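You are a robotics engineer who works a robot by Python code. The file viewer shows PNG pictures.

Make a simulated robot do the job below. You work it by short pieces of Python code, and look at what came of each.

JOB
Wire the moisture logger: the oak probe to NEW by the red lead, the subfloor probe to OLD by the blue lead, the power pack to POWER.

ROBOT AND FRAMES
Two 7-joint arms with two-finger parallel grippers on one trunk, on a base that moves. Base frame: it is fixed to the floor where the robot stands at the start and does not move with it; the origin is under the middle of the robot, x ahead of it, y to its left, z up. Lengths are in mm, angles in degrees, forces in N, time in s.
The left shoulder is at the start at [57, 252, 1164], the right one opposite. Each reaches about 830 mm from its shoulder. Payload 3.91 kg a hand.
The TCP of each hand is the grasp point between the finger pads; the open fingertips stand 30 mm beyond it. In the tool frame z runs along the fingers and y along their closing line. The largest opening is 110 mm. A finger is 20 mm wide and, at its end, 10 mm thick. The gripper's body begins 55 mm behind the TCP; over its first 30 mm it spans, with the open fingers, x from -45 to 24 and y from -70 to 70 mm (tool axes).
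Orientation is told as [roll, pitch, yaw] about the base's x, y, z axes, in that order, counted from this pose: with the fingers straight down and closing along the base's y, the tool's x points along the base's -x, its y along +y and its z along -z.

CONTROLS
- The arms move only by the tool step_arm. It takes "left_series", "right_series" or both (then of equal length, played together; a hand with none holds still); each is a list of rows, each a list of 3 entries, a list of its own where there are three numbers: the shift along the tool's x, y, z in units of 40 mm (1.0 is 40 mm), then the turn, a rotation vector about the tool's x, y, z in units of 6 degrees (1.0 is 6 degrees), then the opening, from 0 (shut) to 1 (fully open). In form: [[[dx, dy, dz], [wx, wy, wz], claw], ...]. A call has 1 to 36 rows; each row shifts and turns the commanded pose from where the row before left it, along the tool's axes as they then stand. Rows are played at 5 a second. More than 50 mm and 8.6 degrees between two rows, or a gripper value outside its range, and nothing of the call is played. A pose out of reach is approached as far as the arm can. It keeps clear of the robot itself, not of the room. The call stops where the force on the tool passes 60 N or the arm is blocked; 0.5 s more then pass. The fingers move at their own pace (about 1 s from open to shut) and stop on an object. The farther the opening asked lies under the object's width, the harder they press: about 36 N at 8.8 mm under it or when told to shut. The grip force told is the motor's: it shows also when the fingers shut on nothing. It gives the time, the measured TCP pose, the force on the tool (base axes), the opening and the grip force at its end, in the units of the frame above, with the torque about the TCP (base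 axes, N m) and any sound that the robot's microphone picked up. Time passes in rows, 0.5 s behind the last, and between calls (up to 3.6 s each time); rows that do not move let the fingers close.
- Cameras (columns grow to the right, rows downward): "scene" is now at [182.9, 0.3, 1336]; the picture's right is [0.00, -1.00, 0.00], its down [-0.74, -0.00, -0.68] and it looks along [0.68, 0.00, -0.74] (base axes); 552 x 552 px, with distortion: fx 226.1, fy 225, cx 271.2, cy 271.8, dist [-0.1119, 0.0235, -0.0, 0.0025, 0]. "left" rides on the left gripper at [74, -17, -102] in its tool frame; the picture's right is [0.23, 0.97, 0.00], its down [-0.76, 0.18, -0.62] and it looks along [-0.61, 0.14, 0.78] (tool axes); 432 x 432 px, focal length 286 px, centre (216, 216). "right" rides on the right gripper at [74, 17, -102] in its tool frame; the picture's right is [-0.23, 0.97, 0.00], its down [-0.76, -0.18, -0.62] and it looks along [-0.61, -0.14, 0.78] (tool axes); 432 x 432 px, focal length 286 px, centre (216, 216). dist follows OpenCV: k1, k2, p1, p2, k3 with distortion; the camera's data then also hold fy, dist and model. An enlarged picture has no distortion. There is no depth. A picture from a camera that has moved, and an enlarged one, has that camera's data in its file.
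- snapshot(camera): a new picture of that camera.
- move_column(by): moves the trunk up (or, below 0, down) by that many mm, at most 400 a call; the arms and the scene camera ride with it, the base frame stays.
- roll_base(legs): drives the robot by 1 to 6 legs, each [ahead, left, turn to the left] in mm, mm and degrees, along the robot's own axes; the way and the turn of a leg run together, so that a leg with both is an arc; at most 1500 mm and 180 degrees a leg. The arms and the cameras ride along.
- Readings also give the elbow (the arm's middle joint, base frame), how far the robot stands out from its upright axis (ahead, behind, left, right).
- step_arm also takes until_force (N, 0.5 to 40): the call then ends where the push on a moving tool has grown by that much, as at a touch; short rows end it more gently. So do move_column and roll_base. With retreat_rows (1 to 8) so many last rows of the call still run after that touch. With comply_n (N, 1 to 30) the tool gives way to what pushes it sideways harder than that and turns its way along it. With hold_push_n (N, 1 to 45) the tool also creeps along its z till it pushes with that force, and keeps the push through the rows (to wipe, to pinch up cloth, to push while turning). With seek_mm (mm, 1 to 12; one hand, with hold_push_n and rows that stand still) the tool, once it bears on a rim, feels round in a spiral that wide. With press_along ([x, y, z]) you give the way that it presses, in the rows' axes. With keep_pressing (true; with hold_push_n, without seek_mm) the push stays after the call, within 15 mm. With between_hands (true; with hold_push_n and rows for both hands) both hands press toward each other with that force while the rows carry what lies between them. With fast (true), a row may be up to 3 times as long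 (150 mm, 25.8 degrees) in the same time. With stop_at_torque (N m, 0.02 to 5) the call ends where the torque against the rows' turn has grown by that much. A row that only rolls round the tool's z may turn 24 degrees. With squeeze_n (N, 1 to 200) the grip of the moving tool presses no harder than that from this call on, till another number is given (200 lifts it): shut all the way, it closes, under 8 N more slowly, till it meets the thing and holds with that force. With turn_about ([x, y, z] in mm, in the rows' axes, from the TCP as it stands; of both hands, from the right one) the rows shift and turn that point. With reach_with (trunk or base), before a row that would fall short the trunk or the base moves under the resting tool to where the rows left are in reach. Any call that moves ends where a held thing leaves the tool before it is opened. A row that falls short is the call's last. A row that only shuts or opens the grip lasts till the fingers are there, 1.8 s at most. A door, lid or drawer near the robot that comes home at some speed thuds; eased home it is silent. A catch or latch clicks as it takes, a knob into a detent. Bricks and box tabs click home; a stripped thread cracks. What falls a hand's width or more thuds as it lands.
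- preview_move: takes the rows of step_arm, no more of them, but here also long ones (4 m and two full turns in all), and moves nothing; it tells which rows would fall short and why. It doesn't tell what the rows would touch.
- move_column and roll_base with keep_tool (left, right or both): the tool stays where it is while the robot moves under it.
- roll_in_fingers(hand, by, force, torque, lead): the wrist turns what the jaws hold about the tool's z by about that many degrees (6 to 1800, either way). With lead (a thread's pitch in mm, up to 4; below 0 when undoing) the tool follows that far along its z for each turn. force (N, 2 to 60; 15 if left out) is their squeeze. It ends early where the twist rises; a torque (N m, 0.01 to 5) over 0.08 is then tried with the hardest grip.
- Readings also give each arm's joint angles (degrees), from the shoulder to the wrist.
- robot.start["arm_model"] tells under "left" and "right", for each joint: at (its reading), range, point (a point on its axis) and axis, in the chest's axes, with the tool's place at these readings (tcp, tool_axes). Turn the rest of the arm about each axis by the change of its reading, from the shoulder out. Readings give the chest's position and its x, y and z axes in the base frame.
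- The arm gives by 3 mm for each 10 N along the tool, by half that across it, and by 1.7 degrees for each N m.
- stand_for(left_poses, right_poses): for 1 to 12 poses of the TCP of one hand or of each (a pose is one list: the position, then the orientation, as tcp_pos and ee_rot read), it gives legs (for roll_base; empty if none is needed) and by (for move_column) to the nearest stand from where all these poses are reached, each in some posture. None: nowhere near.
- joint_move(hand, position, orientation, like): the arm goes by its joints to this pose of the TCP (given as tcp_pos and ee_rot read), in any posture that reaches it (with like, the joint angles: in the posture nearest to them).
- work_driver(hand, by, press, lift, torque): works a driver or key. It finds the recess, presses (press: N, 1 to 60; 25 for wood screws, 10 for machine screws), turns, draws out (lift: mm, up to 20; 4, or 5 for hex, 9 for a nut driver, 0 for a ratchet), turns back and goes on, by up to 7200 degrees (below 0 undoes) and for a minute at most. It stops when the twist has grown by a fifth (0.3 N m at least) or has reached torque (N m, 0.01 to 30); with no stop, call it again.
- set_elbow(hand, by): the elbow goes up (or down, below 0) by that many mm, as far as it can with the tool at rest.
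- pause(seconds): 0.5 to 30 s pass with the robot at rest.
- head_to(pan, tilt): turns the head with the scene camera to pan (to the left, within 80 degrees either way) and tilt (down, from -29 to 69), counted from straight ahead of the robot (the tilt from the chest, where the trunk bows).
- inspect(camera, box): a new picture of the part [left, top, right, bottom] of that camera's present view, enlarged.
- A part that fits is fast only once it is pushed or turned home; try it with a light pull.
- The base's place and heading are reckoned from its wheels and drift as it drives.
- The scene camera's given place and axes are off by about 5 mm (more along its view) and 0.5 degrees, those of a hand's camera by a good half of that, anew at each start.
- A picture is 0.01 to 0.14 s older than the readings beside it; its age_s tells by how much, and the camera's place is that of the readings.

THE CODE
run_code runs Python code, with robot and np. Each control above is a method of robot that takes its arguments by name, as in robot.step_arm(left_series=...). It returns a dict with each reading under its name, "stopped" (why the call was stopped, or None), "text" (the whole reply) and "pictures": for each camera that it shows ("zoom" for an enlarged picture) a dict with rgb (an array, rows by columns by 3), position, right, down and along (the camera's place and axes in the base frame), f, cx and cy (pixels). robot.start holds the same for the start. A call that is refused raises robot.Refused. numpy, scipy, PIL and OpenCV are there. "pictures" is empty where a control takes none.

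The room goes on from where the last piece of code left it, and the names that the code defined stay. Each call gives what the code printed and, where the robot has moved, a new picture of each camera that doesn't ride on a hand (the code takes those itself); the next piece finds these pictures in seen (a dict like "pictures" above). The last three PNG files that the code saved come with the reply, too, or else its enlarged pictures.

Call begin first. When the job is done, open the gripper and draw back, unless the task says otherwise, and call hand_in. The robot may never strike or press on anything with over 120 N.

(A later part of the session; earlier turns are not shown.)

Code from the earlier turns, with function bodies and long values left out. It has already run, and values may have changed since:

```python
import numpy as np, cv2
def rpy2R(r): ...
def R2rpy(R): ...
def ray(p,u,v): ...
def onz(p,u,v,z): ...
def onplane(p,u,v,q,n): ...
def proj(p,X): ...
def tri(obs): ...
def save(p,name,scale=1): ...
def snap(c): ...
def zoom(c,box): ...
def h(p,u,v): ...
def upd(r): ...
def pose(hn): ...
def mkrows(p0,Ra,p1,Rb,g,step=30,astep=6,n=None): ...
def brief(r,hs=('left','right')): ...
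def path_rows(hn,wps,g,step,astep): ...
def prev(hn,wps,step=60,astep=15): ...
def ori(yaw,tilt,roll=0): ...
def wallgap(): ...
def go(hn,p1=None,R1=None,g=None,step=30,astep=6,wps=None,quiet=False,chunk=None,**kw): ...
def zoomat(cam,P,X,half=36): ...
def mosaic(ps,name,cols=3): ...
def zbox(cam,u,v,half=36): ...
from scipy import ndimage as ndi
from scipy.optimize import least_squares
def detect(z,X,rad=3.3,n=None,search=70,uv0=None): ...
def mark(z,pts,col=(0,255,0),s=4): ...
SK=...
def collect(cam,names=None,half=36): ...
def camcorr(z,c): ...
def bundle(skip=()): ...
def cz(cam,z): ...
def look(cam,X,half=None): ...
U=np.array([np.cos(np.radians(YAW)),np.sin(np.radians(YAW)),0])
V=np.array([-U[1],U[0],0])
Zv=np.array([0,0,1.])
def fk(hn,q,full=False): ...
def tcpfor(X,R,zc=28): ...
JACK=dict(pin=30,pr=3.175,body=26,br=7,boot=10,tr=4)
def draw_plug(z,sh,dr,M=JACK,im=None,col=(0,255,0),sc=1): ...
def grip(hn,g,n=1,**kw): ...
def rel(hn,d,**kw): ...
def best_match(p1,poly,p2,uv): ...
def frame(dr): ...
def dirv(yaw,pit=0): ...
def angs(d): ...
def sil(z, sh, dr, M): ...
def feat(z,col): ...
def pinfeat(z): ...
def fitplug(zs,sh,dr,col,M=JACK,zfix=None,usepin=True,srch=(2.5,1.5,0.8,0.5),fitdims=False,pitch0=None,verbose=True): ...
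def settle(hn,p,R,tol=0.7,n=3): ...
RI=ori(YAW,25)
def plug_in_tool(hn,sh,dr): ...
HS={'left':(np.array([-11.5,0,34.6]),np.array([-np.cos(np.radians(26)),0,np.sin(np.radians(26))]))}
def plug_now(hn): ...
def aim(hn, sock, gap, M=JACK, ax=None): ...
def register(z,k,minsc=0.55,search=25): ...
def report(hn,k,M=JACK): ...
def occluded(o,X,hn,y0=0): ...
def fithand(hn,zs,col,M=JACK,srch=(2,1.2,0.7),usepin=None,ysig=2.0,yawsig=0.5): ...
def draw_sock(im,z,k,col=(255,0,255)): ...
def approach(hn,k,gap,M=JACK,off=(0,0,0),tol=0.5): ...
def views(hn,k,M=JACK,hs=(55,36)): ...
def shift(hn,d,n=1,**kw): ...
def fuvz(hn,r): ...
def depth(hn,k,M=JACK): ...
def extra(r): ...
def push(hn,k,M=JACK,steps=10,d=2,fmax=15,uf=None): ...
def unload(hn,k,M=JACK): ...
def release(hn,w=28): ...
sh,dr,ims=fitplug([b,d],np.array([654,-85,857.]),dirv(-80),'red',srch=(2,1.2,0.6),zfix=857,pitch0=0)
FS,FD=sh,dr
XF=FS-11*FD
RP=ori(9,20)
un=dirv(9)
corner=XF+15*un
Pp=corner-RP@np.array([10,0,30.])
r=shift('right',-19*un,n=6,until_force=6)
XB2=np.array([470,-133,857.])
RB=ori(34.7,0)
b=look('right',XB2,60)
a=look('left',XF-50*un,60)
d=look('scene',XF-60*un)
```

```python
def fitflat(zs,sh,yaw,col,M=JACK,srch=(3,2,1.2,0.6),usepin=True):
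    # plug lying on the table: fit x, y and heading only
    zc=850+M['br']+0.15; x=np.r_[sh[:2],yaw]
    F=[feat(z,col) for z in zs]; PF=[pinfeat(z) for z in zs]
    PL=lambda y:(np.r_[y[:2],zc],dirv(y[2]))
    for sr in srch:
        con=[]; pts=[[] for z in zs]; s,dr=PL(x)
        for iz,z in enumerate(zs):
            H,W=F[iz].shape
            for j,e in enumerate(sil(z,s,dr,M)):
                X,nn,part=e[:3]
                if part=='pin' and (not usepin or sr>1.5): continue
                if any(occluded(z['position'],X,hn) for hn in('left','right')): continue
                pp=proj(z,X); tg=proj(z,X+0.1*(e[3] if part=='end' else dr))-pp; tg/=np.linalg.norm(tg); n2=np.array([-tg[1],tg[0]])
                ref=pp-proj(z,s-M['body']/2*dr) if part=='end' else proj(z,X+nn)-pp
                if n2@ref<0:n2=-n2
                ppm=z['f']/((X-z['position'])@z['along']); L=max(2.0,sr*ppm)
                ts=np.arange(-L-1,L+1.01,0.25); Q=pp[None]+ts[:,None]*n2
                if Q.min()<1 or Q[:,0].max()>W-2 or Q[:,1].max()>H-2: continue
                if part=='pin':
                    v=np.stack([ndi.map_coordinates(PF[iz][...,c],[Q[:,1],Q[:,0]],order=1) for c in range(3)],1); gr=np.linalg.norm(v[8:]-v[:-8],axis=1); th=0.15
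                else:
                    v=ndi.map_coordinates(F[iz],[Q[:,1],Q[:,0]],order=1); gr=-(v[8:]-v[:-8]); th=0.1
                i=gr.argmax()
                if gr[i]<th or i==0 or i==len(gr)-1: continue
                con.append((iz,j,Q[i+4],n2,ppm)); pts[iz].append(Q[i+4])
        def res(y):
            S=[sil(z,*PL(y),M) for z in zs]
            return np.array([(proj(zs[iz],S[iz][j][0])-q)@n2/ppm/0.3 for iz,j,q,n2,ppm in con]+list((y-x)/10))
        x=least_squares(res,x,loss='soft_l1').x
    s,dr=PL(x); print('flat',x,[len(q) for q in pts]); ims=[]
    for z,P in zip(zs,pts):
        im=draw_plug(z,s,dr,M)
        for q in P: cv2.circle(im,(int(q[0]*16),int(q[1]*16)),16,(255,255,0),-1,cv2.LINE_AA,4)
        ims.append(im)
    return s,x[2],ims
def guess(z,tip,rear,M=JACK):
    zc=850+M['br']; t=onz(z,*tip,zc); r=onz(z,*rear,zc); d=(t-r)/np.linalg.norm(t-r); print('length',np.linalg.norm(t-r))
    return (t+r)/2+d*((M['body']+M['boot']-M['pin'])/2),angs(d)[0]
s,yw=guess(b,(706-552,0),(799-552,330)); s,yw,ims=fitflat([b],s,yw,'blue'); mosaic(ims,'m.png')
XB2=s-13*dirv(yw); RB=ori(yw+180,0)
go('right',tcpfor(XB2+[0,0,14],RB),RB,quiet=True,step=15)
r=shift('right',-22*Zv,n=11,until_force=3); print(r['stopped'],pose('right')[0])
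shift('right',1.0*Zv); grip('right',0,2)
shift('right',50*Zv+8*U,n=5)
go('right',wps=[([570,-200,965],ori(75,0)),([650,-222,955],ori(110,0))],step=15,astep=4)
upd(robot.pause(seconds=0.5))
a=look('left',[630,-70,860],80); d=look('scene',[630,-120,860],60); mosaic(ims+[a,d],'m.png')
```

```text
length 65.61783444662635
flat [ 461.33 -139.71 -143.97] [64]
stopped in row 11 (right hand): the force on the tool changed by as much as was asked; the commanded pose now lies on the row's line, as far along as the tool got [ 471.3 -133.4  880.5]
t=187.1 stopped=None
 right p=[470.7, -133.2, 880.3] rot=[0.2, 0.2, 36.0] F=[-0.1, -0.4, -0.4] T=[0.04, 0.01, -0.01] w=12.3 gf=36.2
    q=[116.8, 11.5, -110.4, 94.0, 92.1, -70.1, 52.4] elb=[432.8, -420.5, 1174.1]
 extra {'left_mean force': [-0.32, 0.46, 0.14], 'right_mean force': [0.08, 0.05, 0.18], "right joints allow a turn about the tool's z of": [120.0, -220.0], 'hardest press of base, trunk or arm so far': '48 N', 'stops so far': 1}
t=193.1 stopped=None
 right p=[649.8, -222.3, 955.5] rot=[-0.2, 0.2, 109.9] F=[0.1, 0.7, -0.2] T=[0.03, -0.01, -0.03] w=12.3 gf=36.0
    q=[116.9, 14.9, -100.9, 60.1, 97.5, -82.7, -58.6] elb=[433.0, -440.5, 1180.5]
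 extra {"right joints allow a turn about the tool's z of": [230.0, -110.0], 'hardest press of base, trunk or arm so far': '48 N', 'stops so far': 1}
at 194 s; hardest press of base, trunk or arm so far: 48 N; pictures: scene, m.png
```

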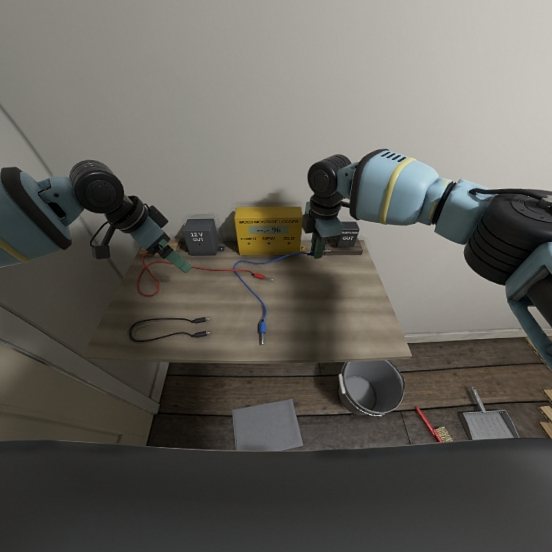

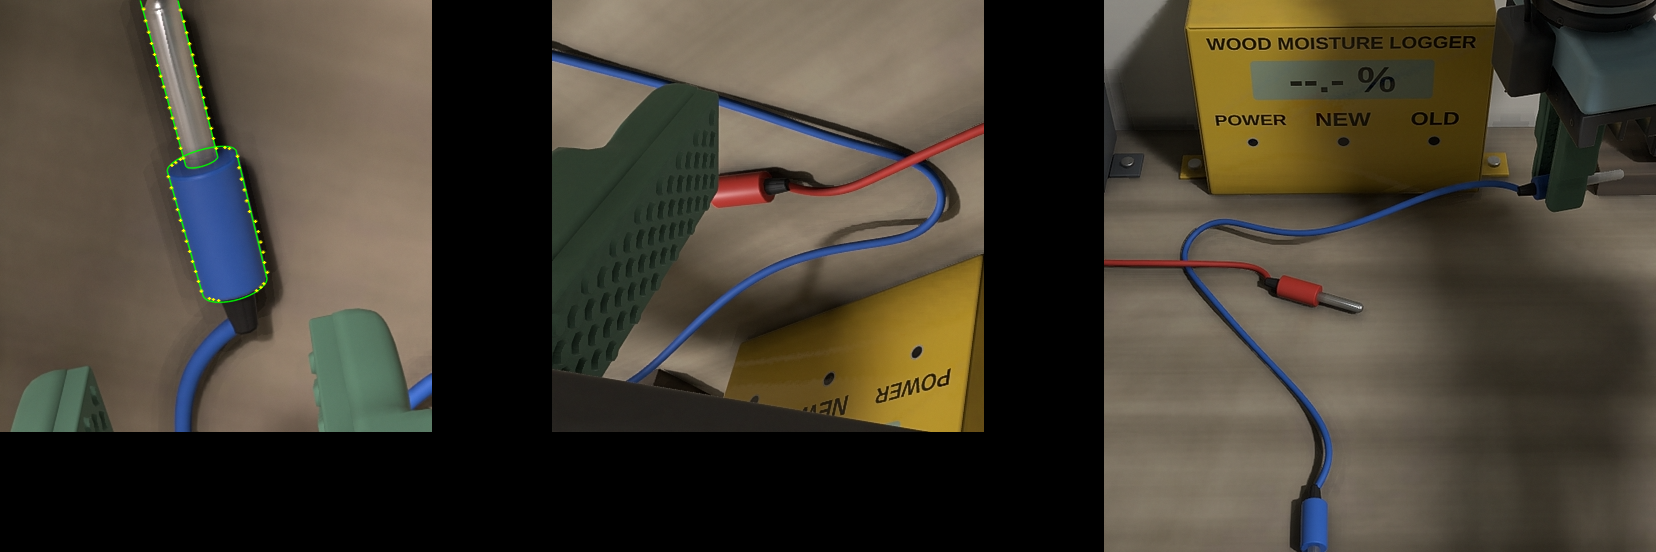

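```python
go('right',[628,-240,925],ori(120,0),step=10,quiet=True)
r=shift('right',-36*Zv,n=8,until_force=3); r=shift('right',-14*Zv,n=7,until_force=2.5) if not r['stopped'] else r; print(r['stopped'],pose('right')[0])
grip('right',30/110,2); shift('right',70*Zv,n=5)
go('right',[560,-280,990],ori(60,25),g=1.0,step=25,quiet=True)
s,yw=guess(d,(1362-1104,308),(1265-1104,283)); print(s,yw)
XF=s-13.2*dirv(yw); RF=ori(yw,25); print('to face',(SK['NEW']-XF)@U)
go('left',tcpfor(XF+[0,0,60],RF),RF,g=26/110,step=20); upd(robot.pause(seconds=0.5))
a=look('left',XF,60); d=look('scene',XF); b=look('right',XF,40)
s,yw,ims=fitflat([a,d,b],s,yw,'red'); mosaic(ims,'m.png')
```

```text
stopped in row 6 (right hand): the force on the tool changed by as much as was asked; the commanded pose now lies on the row's line, as far along as the tool got [ 627.2 -241.3  881.5]
t=199.6 stopped=None
 right p=[627.2, -241.3, 881.5] rot=[0.2, 0.1, 120.4] F=[-0.1, -0.2, -1.1] T=[0.03, -0.01, 0.0] w=30.5 gf=0.1
    q=[110.5, 19.1, -103.3, 66.7, 93.1, -75.9, -65.9] elb=[431.1, -463.1, 1144.2]
 extra {'left_mean force': [0.36, 0.07, -0.08], 'right_mean force': [-0.39, 0.27, 0.13], "right joints allow a turn about the tool's z of": [240.0, -100.0], 'hardest press of base, trunk or arm so far': '48 N', 'stops so far': 1}
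length 65.22862333970697
[610.94 -83.99 856.85] -102.64668193223268
to face 94.37869486470704
t=207.0 stopped=None
 left p=[617.0, -59.4, 941.9] rot=[-0.2, -25.2, -102.7] F=[-0.3, 0.9, 0.0] T=[0.04, 0.0, 0.04] w=25.4 gf=0.2
    q=[105.1, 12.6, -82.7, 52.4, 104.1, -81.2, -72.1] elb=[359.8, 159.4, 1124.7]
 extra {"left joints allow a turn about the tool's z of": [100.0, -250.0], 'hardest press of base, trunk or arm so far': '48 N', 'stops so far': 1}
   wall gap 283
flat [ 613.42  -84.6  -105.59] [35, 44, 5]
at 207 s; hardest press of base, trunk or arm so far: 48 N; pictures: scene, m.png
```

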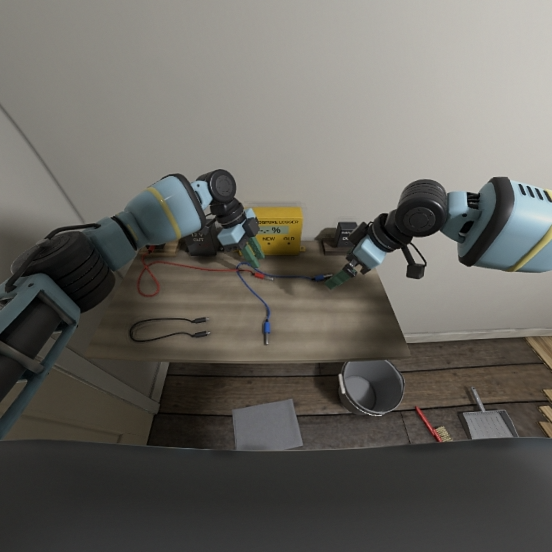

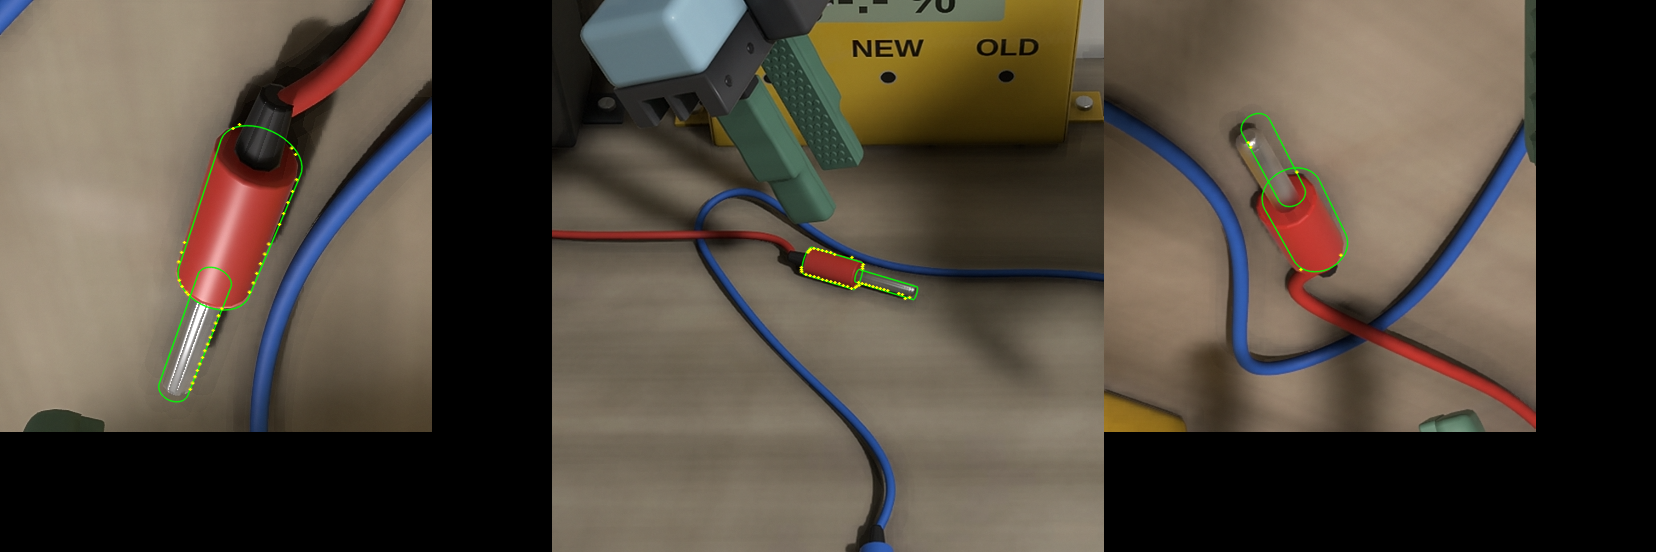

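```python
s,yw=guess(a,(175,392),(279,93)); s,yw,ims=fitflat([a],s,yw,'red',usepin=False); print(s,yw)
XF=s-13*dirv(yw); RF=ori(yw,0)
go('right',[520,-330,1010],ori(60,25),quiet=True)
go('left',tcpfor(XF+[0,0,18],RF),RF,g=24/110,step=12,quiet=True); upd(robot.pause(seconds=0.5))
a=look('left',XF,60); s,yw,ims2=fitflat([a],s,yw,'red',usepin=False); XF=s-13*dirv(yw)
p,R=pose('left'); print('offset',XF-(p+46*R[:,2]), R2rpy(R))
mosaic(ims+ims2,'m.png')
```

```text
length 67.89353701572172
flat [ 613.19  -84.4  -104.63] [36]
[613.19 -84.4  857.  ] -104.62571736373563
flat [ 611.99  -81.73 -105.45] [35]
offset [-0.72  2.12  1.9 ] [   0.1    0.  -104.4]
at 211 s; hardest press of base, trunk or arm so far: 48 N; pictures: scene, m.png
```

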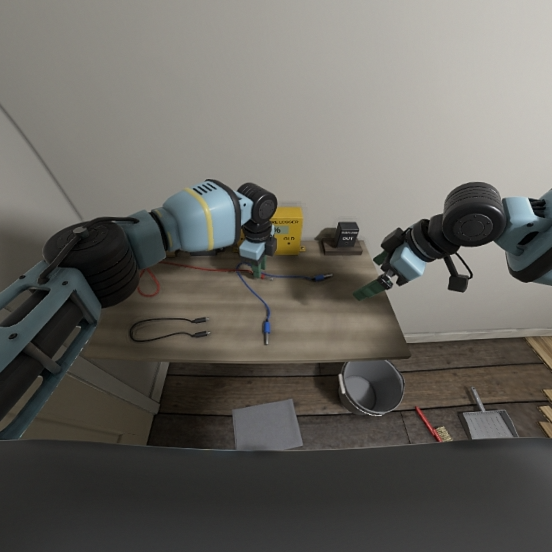

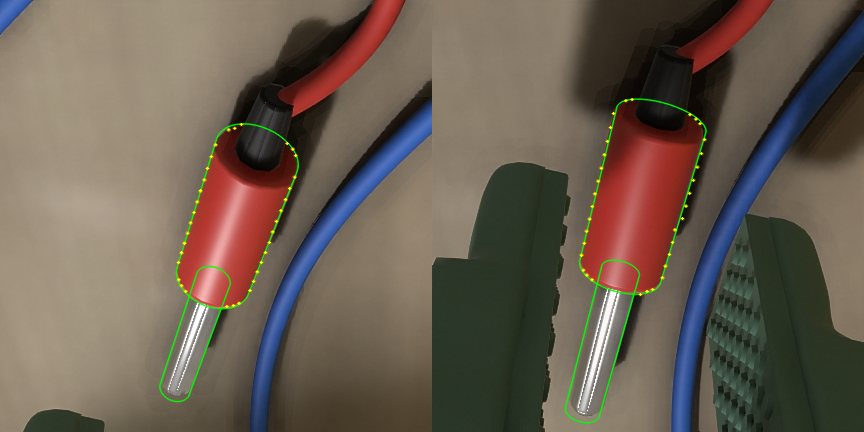

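```python
shift('left',[-0.7,2,0]); shift('left',-8*Zv,n=2)
r=shift('left',-12*Zv,n=12,until_force=1.5); print(r['stopped'],pose('left')[0],r['left_contact_force'])
z=pose('left')[0][2]
shift('left',np.clip(884.6-z,0.3,3)*Zv); grip('left',0,2)
shift('left',30*Zv,n=6); upd(robot.pause(seconds=0.5))
a=look('left',XF+[0,0,20],80); b=look('right',XF,50); mosaic([a,b],'m.png')
```

```text
stopped in row 11 (left hand): the force on the tool changed by as much as was asked; the commanded pose now lies on the row's line, as far along as the tool got [615.7 -69.1 884. ] [1.0, 0.0, 0.9]
t=215.9 stopped=None
 left p=[615.7, -69.1, 884.1] rot=[0.1, 0.0, -104.4] F=[0.4, 0.0, 0.5] T=[0.02, 0.01, 0.01] w=12.6 gf=35.9
    q=[106.9, 3.7, -96.6, 51.7, 89.1, -80.3, -62.9] elb=[369.9, 109.4, 1127.2]
 extra {'left_mean force': [0.19, -0.07, -0.04], 'right_mean force': [0.14, 0.16, 0.16], "left joints allow a turn about the tool's z of": [110.0, -230.0], 'hardest press of base, trunk or arm so far': '48 N', 'stops so far': 1}
at 218 s; hardest press of base, trunk or arm so far: 48 N; pictures: scene, m.png
```

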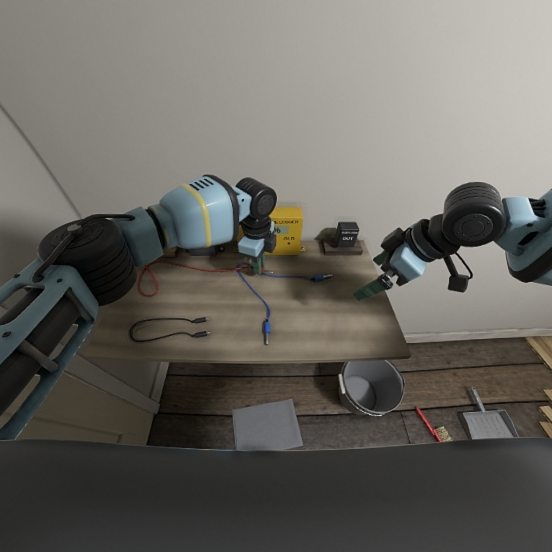

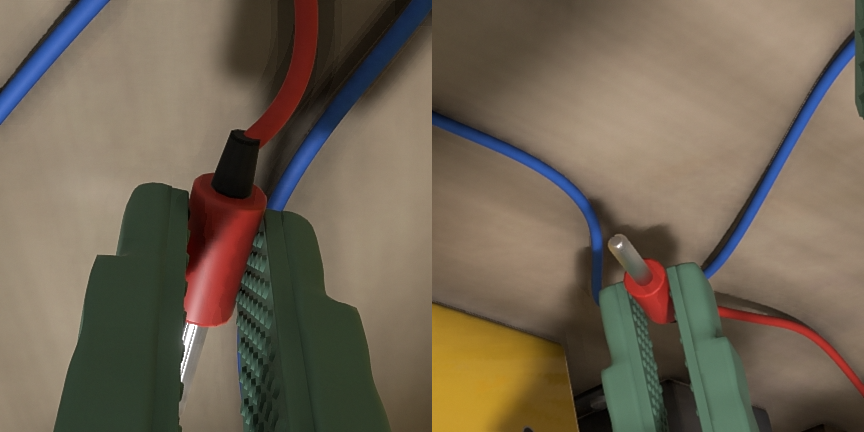

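```python
go('left',[572,-135,912],ori(-70,0),step=10,astep=4,quiet=True)
shift('left',-20*Zv,n=4)
r=shift('left',-14*Zv,n=10,until_force=2); print(r['stopped'],pose('left')[0])
grip('left',28/110,2); shift('left',35*Zv,n=4)
XF=np.array([572,-135,857.]); RF=ori(-70,25)
go('left',tcpfor(XF+[0,0,35],RF),RF,step=15,quiet=True); upd(robot.pause(seconds=0.5))
a=look('left',XF,70); d=look('scene',XF); mosaic([a,d],'m.png')
```

```text
stopped in row 9 (left hand): the force on the tool changed by as much as was asked; the commanded pose now lies on the row's line, as far along as the tool got [ 571.9 -133.6  884.7]
t=224.2 stopped=None
 left p=[570.5, -135.2, 884.0] rot=[0.1, 0.1, -70.2] F=[-0.2, -0.4, -0.1] T=[-0.02, 0.0, 0.02] w=27.7 gf=0.0
    q=[105.9, 1.0, -95.8, 61.5, 86.0, -81.3, -15.8] elb=[369.6, 93.4, 1122.7]
 extra {'left_mean force': [0.07, 0.02, 0.45], 'right_mean force': [0.19, 0.12, 0.19], "left joints allow a turn about the tool's z of": [150.0, -190.0], 'hardest press of base, trunk or arm so far': '48 N', 'stops so far': 1}
at 227 s; hardest press of base, trunk or arm so far: 48 N; pictures: scene, m.png
```

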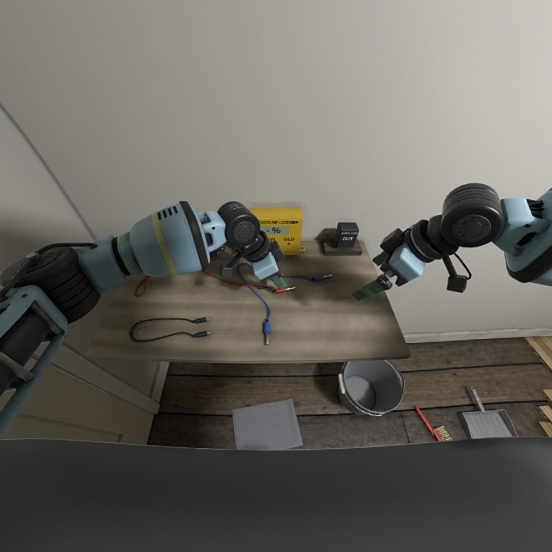

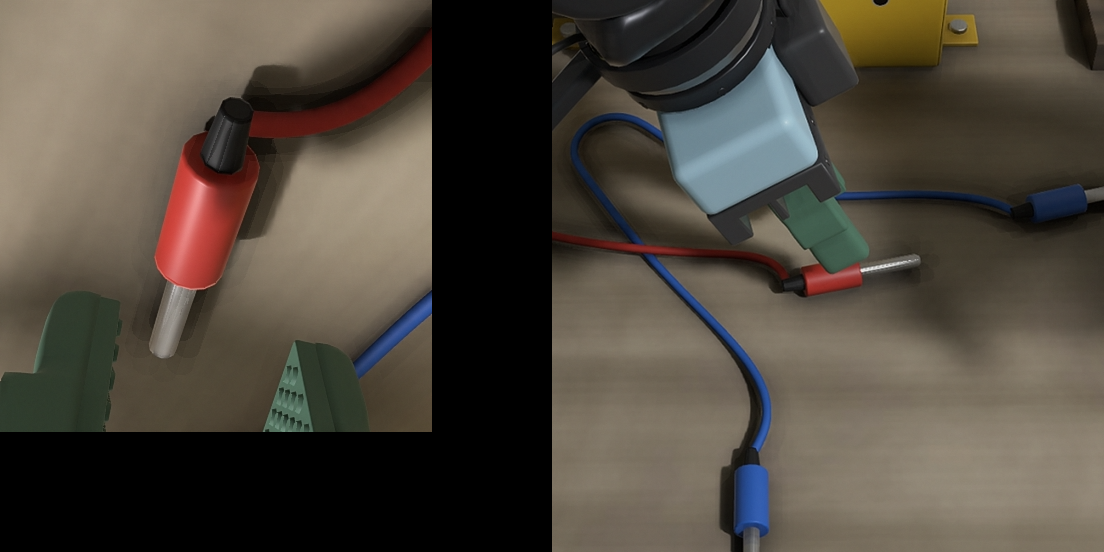

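```python
def pick(hn,s,yw,col,M=JACK,tilt=27,back=13.5,w=26):
    X=s-back*dirv(yw); R=ori(yw,tilt)
    go(hn,tcpfor(X+[0,0,16],R),R,g=w/110,step=12,quiet=True); upd(robot.pause(seconds=0.5))
    a=look(hn,X,60); s,yw,ims=fitflat([a],s,yw,col,M,usepin=False,srch=(2.5,1.2,0.6)); X=s-back*dirv(yw)
    p,Rc=pose(hn); e=tcpfor(X,Rc)-p; print('offset',e,'yaw diff',(yw-R2rpy(Rc)[2]+180)%360-180)
    shift(hn,[e[0],e[1],-10],n=3)
    r=shift(hn,-14*Zv,n=9,until_force=2.5); print((r['stopped'] or 'NO TOUCH')[:30],pose(hn)[0])
    shift(hn,0.7*Zv); r=grip(hn,0,2)
    p,Rc=pose(hn); HS[hn]=(Rc.T@(s-p),Rc.T@dirv(yw)); HS[hn][0][1]=0; HS[hn][1][1]=0; HS[hn][1][:]/=np.linalg.norm(HS[hn][1]); print('HS',HS[hn])
    shift(hn,40*Zv,n=6)
    return ims
s,yw=guess(d,(920-552,260),(779-552,287)); s,yw,ims=fitflat([a,d],s,yw,'red',usepin=False)
ims+=pick('left',s,yw,'red')
p,R=aim('left',SK['NEW'],45); prev('left',[(p,R),aim('left',SK['NEW'],-31)])
go('left',p,R,step=12,astep=4); upd(robot.pause(seconds=0.5))
mosaic(ims+[snap('left')],'m.png',4)
```

```text
length 67.31502217755192
flat [ 574.76 -148.98  -70.99] [36, 22]
flat [ 576.07 -146.51  -70.9 ] [36]
offset [  1.7    2.14 -15.97] yaw diff -0.09988784018821661
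stopped in row 7 (left hand):  [ 565.8 -122.2  881.8]
t=232.9 stopped=None
 left p=[567.2, -122.5, 881.4] rot=[-0.3, -27.1, -70.8] F=[-0.4, -0.5, 0.4] T=[-0.01, -0.01, -0.01] w=12.2 gf=35.7
    q=[97.2, 19.0, -86.6, 80.8, 83.8, -59.7, -18.4] elb=[339.0, 195.9, 1082.1]
 extra {'left_mean force': [-0.14, -0.1, 0.27], 'right_mean force': [-0.04, -0.02, 0.05], "left joints allow a turn about the tool's z of": [150.0, -190.0], 'hardest press of base, trunk or arm so far': '48 N', 'stops so far': 1}
HS (array([-11.67,   0.  ,  33.38]), array([-0.89,  0.  ,  0.46]))
8 rows: every row is in reach
t=239.2 stopped=None
 left p=[610.0, -101.0, 925.5] rot=[0.0, -27.5, 6.8] F=[0.5, -0.5, -0.7] T=[0.01, -0.02, -0.01] w=12.2 gf=36.0
    q=[102.4, 11.1, -88.2, 81.3, 53.2, -79.3, 73.2] elb=[357.3, 150.2, 1108.7]
 extra {"left joints allow a turn about the tool's z of": [250.0, -140.0], 'hardest press of base, trunk or arm so far': '48 N', 'stops so far': 1}
   wall gap 292
at 240 s; hardest press of base, trunk or arm so far: 48 N; pictures: scene
```

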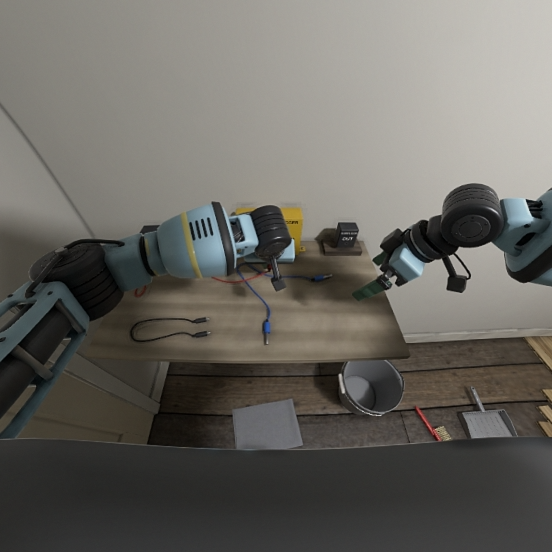

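```python
go('right',[605,-255,930],ori(68,36),step=15,quiet=True)
def measure(hn,k,col,M=JACK,hs=(55,36),usepin=None,srch=(2.5,1.2,0.7)):
    upd(robot.pause(seconds=0.6))
    other='right' if hn=='left' else 'left'; sh,dr=plug_now(hn)
    a=look(hn,sh+3*dr,hs[0]); b=look(other,sh+(M['pin']-17 if M is JACK else -2)*dr,hs[1])
    a2=register(a,k); b2=register(b,k)
    h_,ims=fithand(hn,[a2,b2],col,M,usepin=usepin,srch=srch); HS[hn]=h_; report(hn,k,M)
    mosaic([cv2.resize(draw_sock(i,z,k),None,fx=1.6,fy=1.6,interpolation=cv2.INTER_CUBIC) for i,z in zip(ims,(a2,b2))],'m.png')
    return depth(hn,k,M)
p,R=aim('left',SK['NEW']-5*V-3*Zv,10); go('left',p,R,step=8,quiet=True)
e=measure('left','NEW','red')
```

```text
reg NEW score 1.22 shift mm [-0.29  1.27]
  reg NEW score 0.95 shift mm [-0.61  1.21]
inhand [-12.38  -2.56  34.9   27.13  -0.32] n [22, 31] med 0.04
tip rel socket: along -7.92 left -8.26 up -3.09  yaw/pitch [-0.23 -0.23]
at 244 s; hardest press of base, trunk or arm so far: 48 N; pictures: scene, m.png
```

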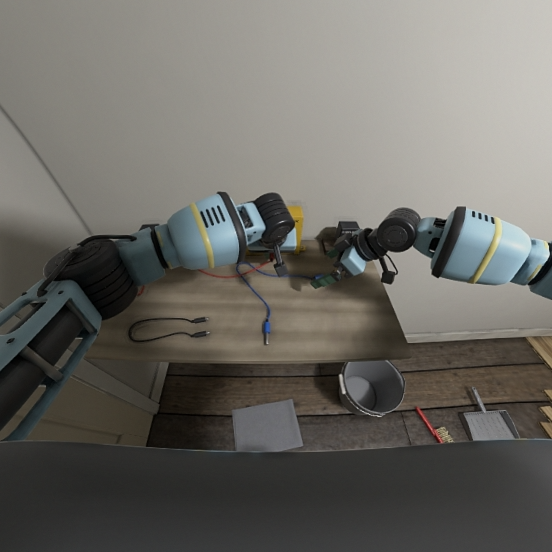

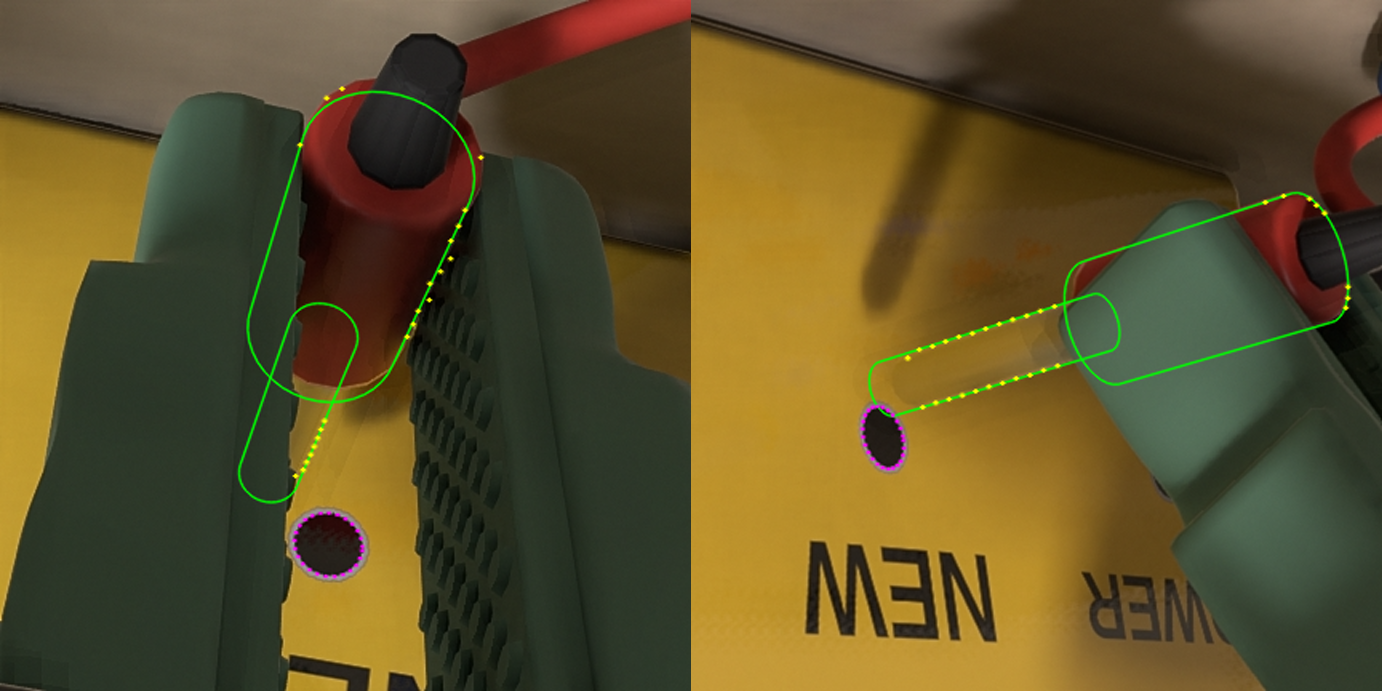

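```python
shift('left',8.0*V+3.4*Zv+4.5*U,n=4); upd(robot.pause(seconds=0.8))
def closeup(hn,k,M=JACK,gap=3.5,hs=(30,20)):
    other='right' if hn=='left' else 'left'
    a=look(hn,SK[k]-8*U,36); b=look(other,SK[k]-8*U,36); b2=register(b,k,minsc=0.45,search=20)
    out=[]
    for z in(a,b2):
        c=proj(z,SK[k]-8*U); im=cv2.getRectSubPix(np.asarray(z['rgb']),(240,240),(float(c[0]),float(c[1])))
        q=dict(z); q['rgb']=cv2.resize(im,None,fx=2.5,fy=2.5,interpolation=cv2.INTER_CUBIC); q['f']=z['f']*2.5
        q['cx']=(z['cx']-c[0]+119.5+.5)*2.5-.5; q['cy']=(z['cy']-c[1]+119.5+.5)*2.5-.5; out.append(q)
    mosaic([q['rgb'] for q in out]+[draw_sock(draw_plug(q,SK[k]-(M['pin']+gap)*U,U,M),q,k) for q in out],'n.png',2)
    return a,b2
a,b=closeup('left','NEW')
```

```text
reg NEW score 0.96 shift mm [-0.62  1.22]
at 246 s; hardest press of base, trunk or arm so far: 48 N; pictures: scene, n.png
```

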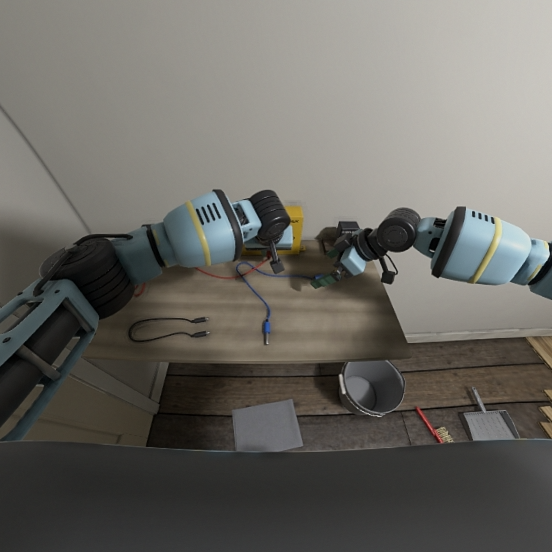

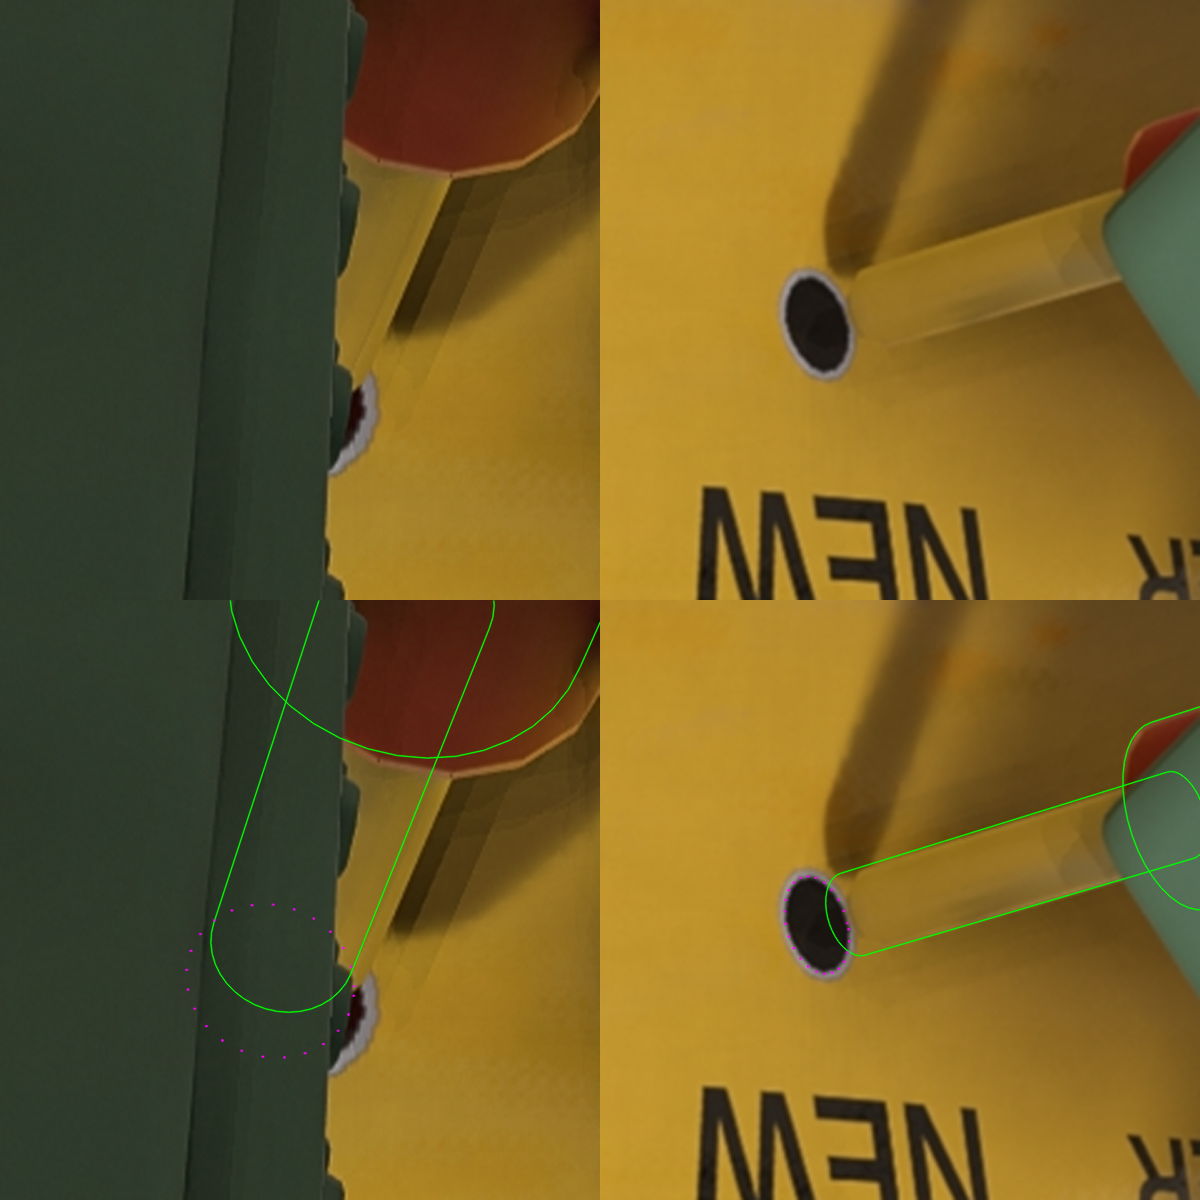

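```python
r=shift('left',14*U,n=14,until_force=4); print(r['stopped'],depth('left','NEW'),fuvz('left',r))
def push(hn,k,M=JACK,steps=20,d=2,fmax=20):
    for i in range(steps):
        r=shift(hn,d*U,n=2,until_force=15); F=fuvz(hn,r)
        print('depth',depth(hn,k,M),'F',F,'T',r[hn+'_torque'],'w',r[hn+'_width'],extra(r),(r['stopped'] or '')[:60])
        if r['stopped'] or -F[0]>fmax or np.hypot(F[1],F[2])>8: break
        c=np.where(np.abs(F[1:])>2.2,np.clip(0.12*F[1:],-.4,.4),0)
        if np.any(c): shift(hn,c[0]*V+c[1]*Zv)
    return r
if not r['stopped']: r=push('left','NEW',fmax=18)
a,b,d=views('left','NEW'); mosaic([a,b],'n.png')
```

```text
None [10.42  0.06 -0.99] [-1.06  1.23  1.4 ]
depth [13.41 -0.19 -0.49] F [-2.68  0.32  2.5 ] T [-0.01, -0.05, -0.04] w 12.2 {} 
depth [14.15 -0.07 -1.28] F [-3.69  1.14  1.1 ] T [-0.01, 0.0, 0.01] w 12.2 {} 
depth [16.17 -1.41 -1.48] F [-2.83  0.74 -0.7 ] T [0.08, 0.07, 0.01] w 12.2 {} 
depth [18.98 -0.63 -0.68] F [-3.56  0.52  0.5 ] T [-0.01, 0.06, 0.05] w 12.2 {} 
depth [19.93 -0.75 -1.17] F [-5.23  0.92  1.2 ] T [0.05, 0.08, 0.08] w 12.2 {} 
depth [20.33  0.17 -1.48] F [-6.23  0.93  0.8 ] T [0.03, 0.2, 0.09] w 12.2 {} 
depth [21.05 -0.62 -0.48] F [-8.8   2.24  0.4 ] T [0.01, 0.21, 0.06] w 12.2 {} 
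depth [21.49  0.23 -1.08] F [-11.09   1.6    0.9 ] T [-0.03, 0.28, 0.1] w 12.2 {} 
depth [25.73  0.25 -1.18] F [-9.68  0.73 -0.4 ] T [0.0, 0.24, 0.06] w 12.2 {} 
depth [26.68  0.12 -0.78] F [-9.66  1.74 -0.8 ] T [-0.04, 0.26, 0.02] w 12.2 {} 
depth [28.2  -0.66 -0.18] F [-9.48  1.62 -1.1 ] T [-0.01, 0.26, 0.02] w 12.2 {} 
depth [30.59 -1.24 -0.58] F [-9.86  1.76 -1.5 ] T [0.05, 0.26, 0.08] w 12.2 {'heard': 'snap'} 
depth [32.43 -0.15 -1.18] F [-9.31  2.2   0.6 ] T [0.0, 0.24, 0.06] w 12.2 {} 
depth [32.35  0.02 -1.48] F [-16.32   1.62  -0.8 ] T [-0.04, 0.4, 0.05] w 12.2 {} 
depth [32.4  -0.28 -1.57] F [-20.36   2.39  -1.  ] T [0.02, 0.5, 0.04] w 12.2 {}
at 260 s; hardest press of base, trunk or arm so far: 48 N; pictures: scene, n.png
```

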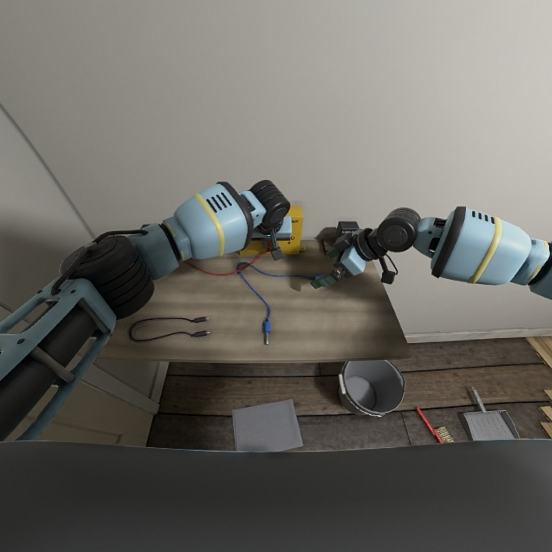

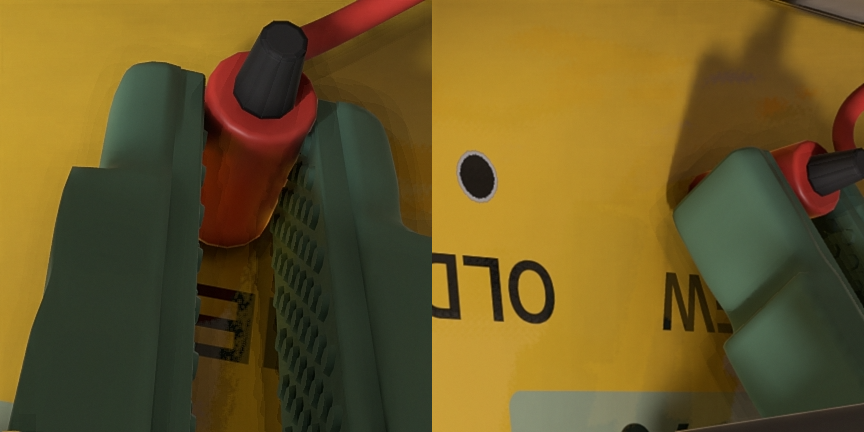

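```python
unload('left','NEW'); release('left')
go('left',[560,40,1000],ori(-30,25),g=1.0,step=20,quiet=True)
upd(robot.pause(seconds=0.5))
X=SK['NEW']-10*U
a=look('left',X,45); b=look('right',X,36); d=look('scene',X-[80,60,40],80)
mosaic([a,b,d],'n.png')
```

```text
F [-20.91   1.84  -1.1 ] depth [32.36 -0.2  -1.67] {}
F [-16.01   0.79  -1.73] depth [32.45 -0.2  -1.57] {}
F [-11.4    0.62   0.43] depth [32.48 -0.34 -1.17] {}
F [-6.55  0.33  0.2 ] depth [32.49 -0.13 -1.18] {}
F [-2.18 -1.23 -0.22] depth [32.43 -0.11 -0.98] {}
F [ 0.36 -2.26 -0.23] depth [32.37 -0.27 -0.87] {}
t=266.9 stopped=None
 left p=[686.3, -88.5, 924.6] rot=[-0.1, -26.8, 6.6] F=[0.0, -0.7, 0.5] T=[-0.02, 0.01, 0.0] w=28.1 gf=0.1
    q=[103.6, 3.3, -84.3, 57.3, 56.3, -73.2, 57.1] elb=[367.6, 106.5, 1108.3]
 extra {'left_mean force': [0.17, -0.69, -0.13], 'right_mean force': [-0.09, -0.18, -0.28], "left joints allow a turn about the tool's z of": [230.0, -140.0], 'hardest press of base, trunk or arm so far': '48 N', 'stops so far': 1}
{}
{} None
t=269.6 stopped=None
 left p=[637.7, -94.1, 985.0] rot=[-0.2, -26.9, 6.6] F=[-0.9, 0.2, 0.8] T=[-0.02, 0.02, 0.02] w=28.1 gf=0.0
    q=[108.5, 9.6, -83.0, 76.1, 58.6, -83.3, 66.2] elb=[367.0, 144.3, 1135.2]
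 extra {"left joints allow a turn about the tool's z of": [240.0, -140.0], 'hardest press of base, trunk or arm so far': '48 N', 'stops so far': 1}
at 272 s; hardest press of base, trunk or arm so far: 48 N; pictures: scene, n.png
```

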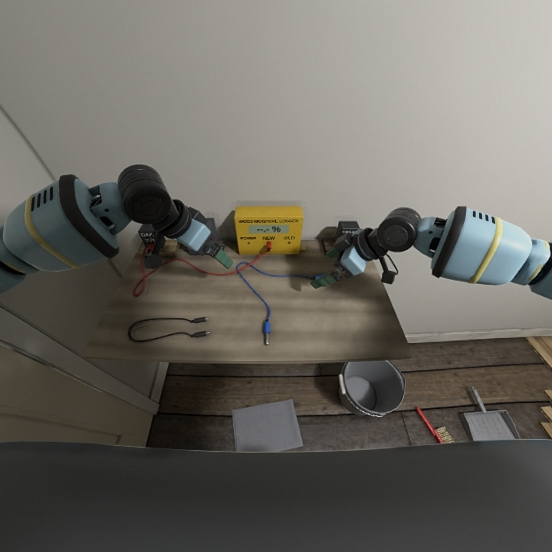

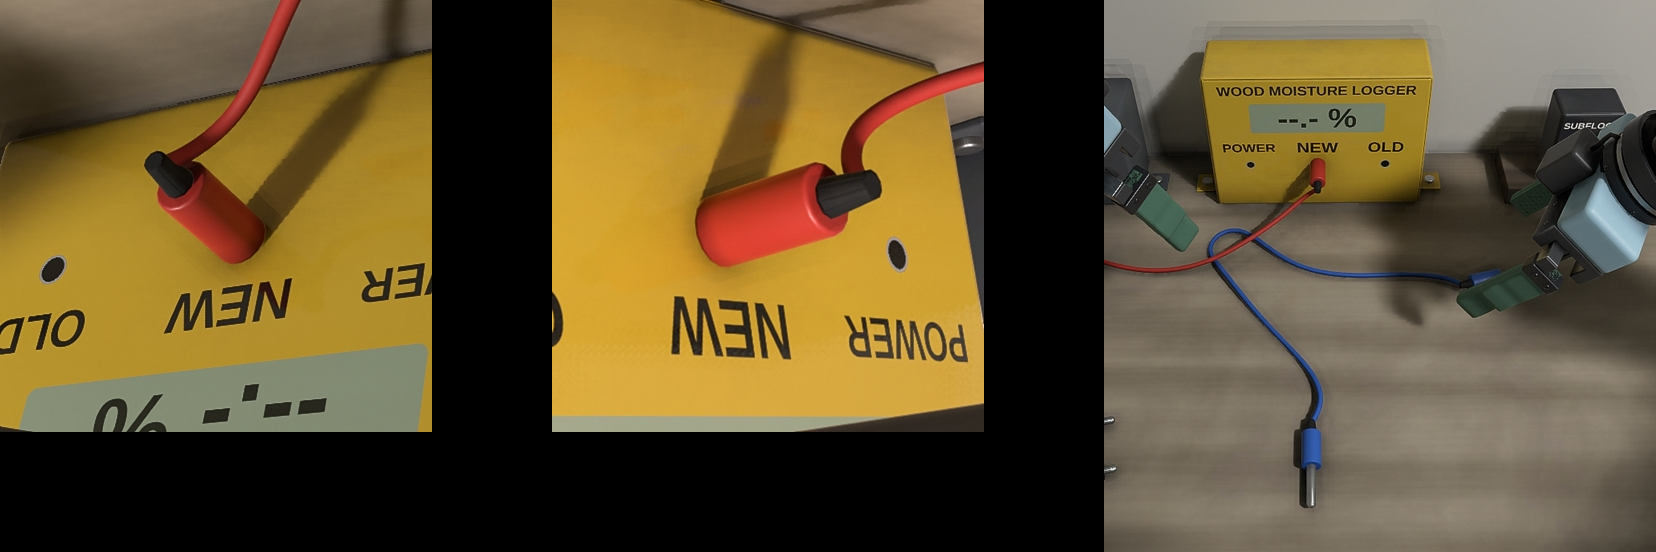

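```python
XB=np.array([627,-241,857.]); RB=ori(-60,27)
w=[([590,-270,990],ori(20,20)),(tcpfor(XB+[0,0,50],RB),RB)]
prev('right',w+[(tcpfor(XB,RB),RB),(tcpfor(SK['sub']-70*U,RI),RI),(tcpfor(SK['sub']-13*U,RI),RI)])
go('right',wps=w,g=26/110,step=20); upd(robot.pause(seconds=0.5))
b=look('right',XB,70); d=look('scene',XB); mosaic([b,d],'m.png')
```

```text
17 rows: every row is in reach
t=277.2 stopped=None
 right p=[618.6, -230.3, 931.9] rot=[0.0, -26.9, -59.9] F=[0.0, 0.7, -0.6] T=[0.01, 0.0, 0.0] w=26.2 gf=0.1
    q=[114.4, 11.9, -102.5, 73.5, 73.0, -95.2, 129.1] elb=[434.2, -423.9, 1161.8]
 extra {"right joints allow a turn about the tool's z of": [40.0, -300.0], 'hardest press of base, trunk or arm so far': '48 N', 'stops so far': 1}
at 278 s; hardest press of base, trunk or arm so far: 48 N; pictures: scene, m.png
```

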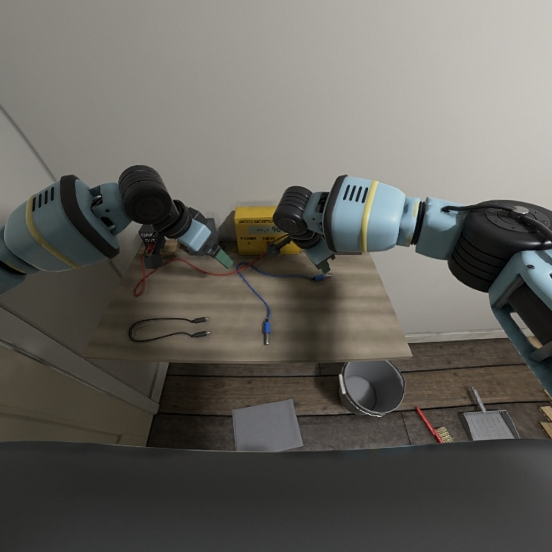

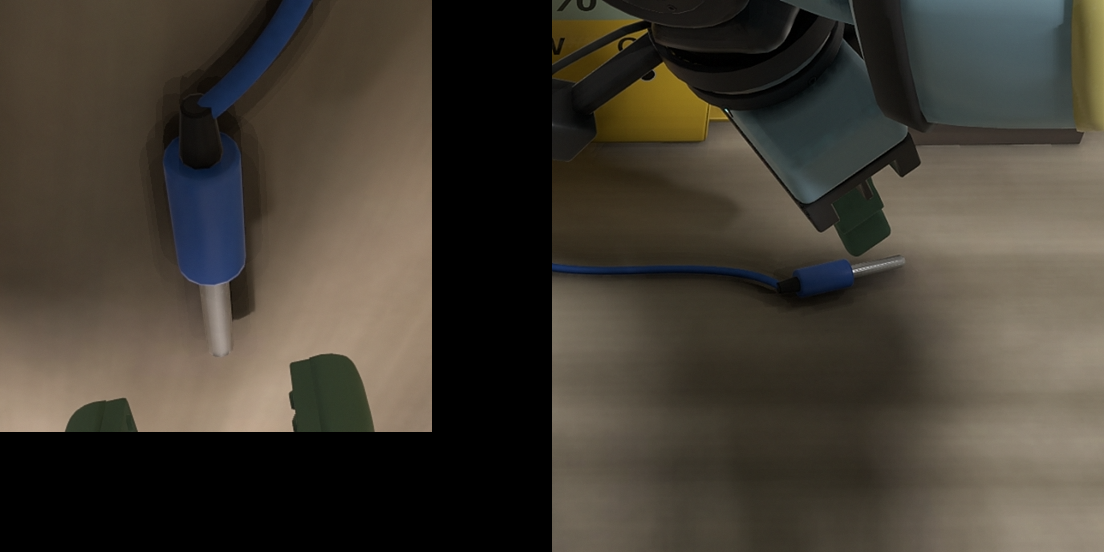

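```python
s,yw=guess(d,(904-552,260),(778-552,288)); s,yw,ims=fitflat([b,d],s,yw,'blue',usepin=False)
ims+=pick('right',s,yw,'blue'); mosaic(ims,'n.png')
p,R=aim('right',SK['sub'],40); go('right',p,R,step=12,astep=4,quiet=True)
go('left',wps=[([560,-80,990],ori(-45,30)),([595,-170,940],ori(-55,35))],step=20)
p,R=aim('right',SK['sub']+5*V-3*Zv,11); go('right',p,R,step=8,quiet=True)
e=measure('right','sub','blue')
```

```text
length 65.81305506935088
flat [ 630.02 -252.2   -67.3 ] [33, 7]
flat [ 629.   -253.33  -67.87] [36]
offset [ -1.67  -1.48 -15.16] yaw diff -0.5670227714025486
stopped in row 6 (right hand): [ 617.1 -228.9  881.3]
t=283.0 stopped=None
 right p=[617.8, -229.1, 882.4] rot=[0.1, -26.5, -67.4] F=[-0.2, 0.2, 0.8] T=[0.02, -0.03, -0.01] w=12.4 gf=35.4
    q=[110.2, 9.1, -104.5, 67.3, 72.9, -93.0, 134.6] elb=[436.7, -406.2, 1133.8]
 extra {'left_mean force': [-0.02, -0.07, 0.0], 'right_mean force': [0.16, 0.06, 0.08], "right joints allow a turn about the tool's z of": [40.0, -300.0], 'hardest press of base, trunk or arm so far': '48 N', 'stops so far': 1}
HS (array([-12.54,   0.  ,  34.64]), array([-0.89,  0.  ,  0.45]))
t=292.4 stopped=None
 left p=[594.9, -168.7, 939.8] rot=[-0.2, -35.1, -55.1] F=[-0.4, -0.2, 0.6] T=[0.02, -0.01, -0.01] w=109.5 gf=0.0
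    q=[99.8, 14.9, -81.3, 83.0, 72.6, -58.3, 5.6] elb=[350.9, 173.5, 1087.3]
 extra {"left joints allow a turn about the tool's z of": [180.0, -200.0], 'hardest press of base, trunk or arm so far': '48 N', 'stops so far': 1}
   wall gap 268
  reg sub score 0.29 shift mm [-1.82 -1.03]
  reg sub score 1.02 shift mm [-0.08  0.38]
inhand [-10.31  -2.    32.25  25.18   0.31] n [29, 29] med 0.17
tip rel socket: along -13.28 left 0.84 up -2.70  yaw/pitch [0.34 1.02]
at 294 s; hardest press of base, trunk or arm so far: 48 N; pictures: scene, n.png, m.png
```

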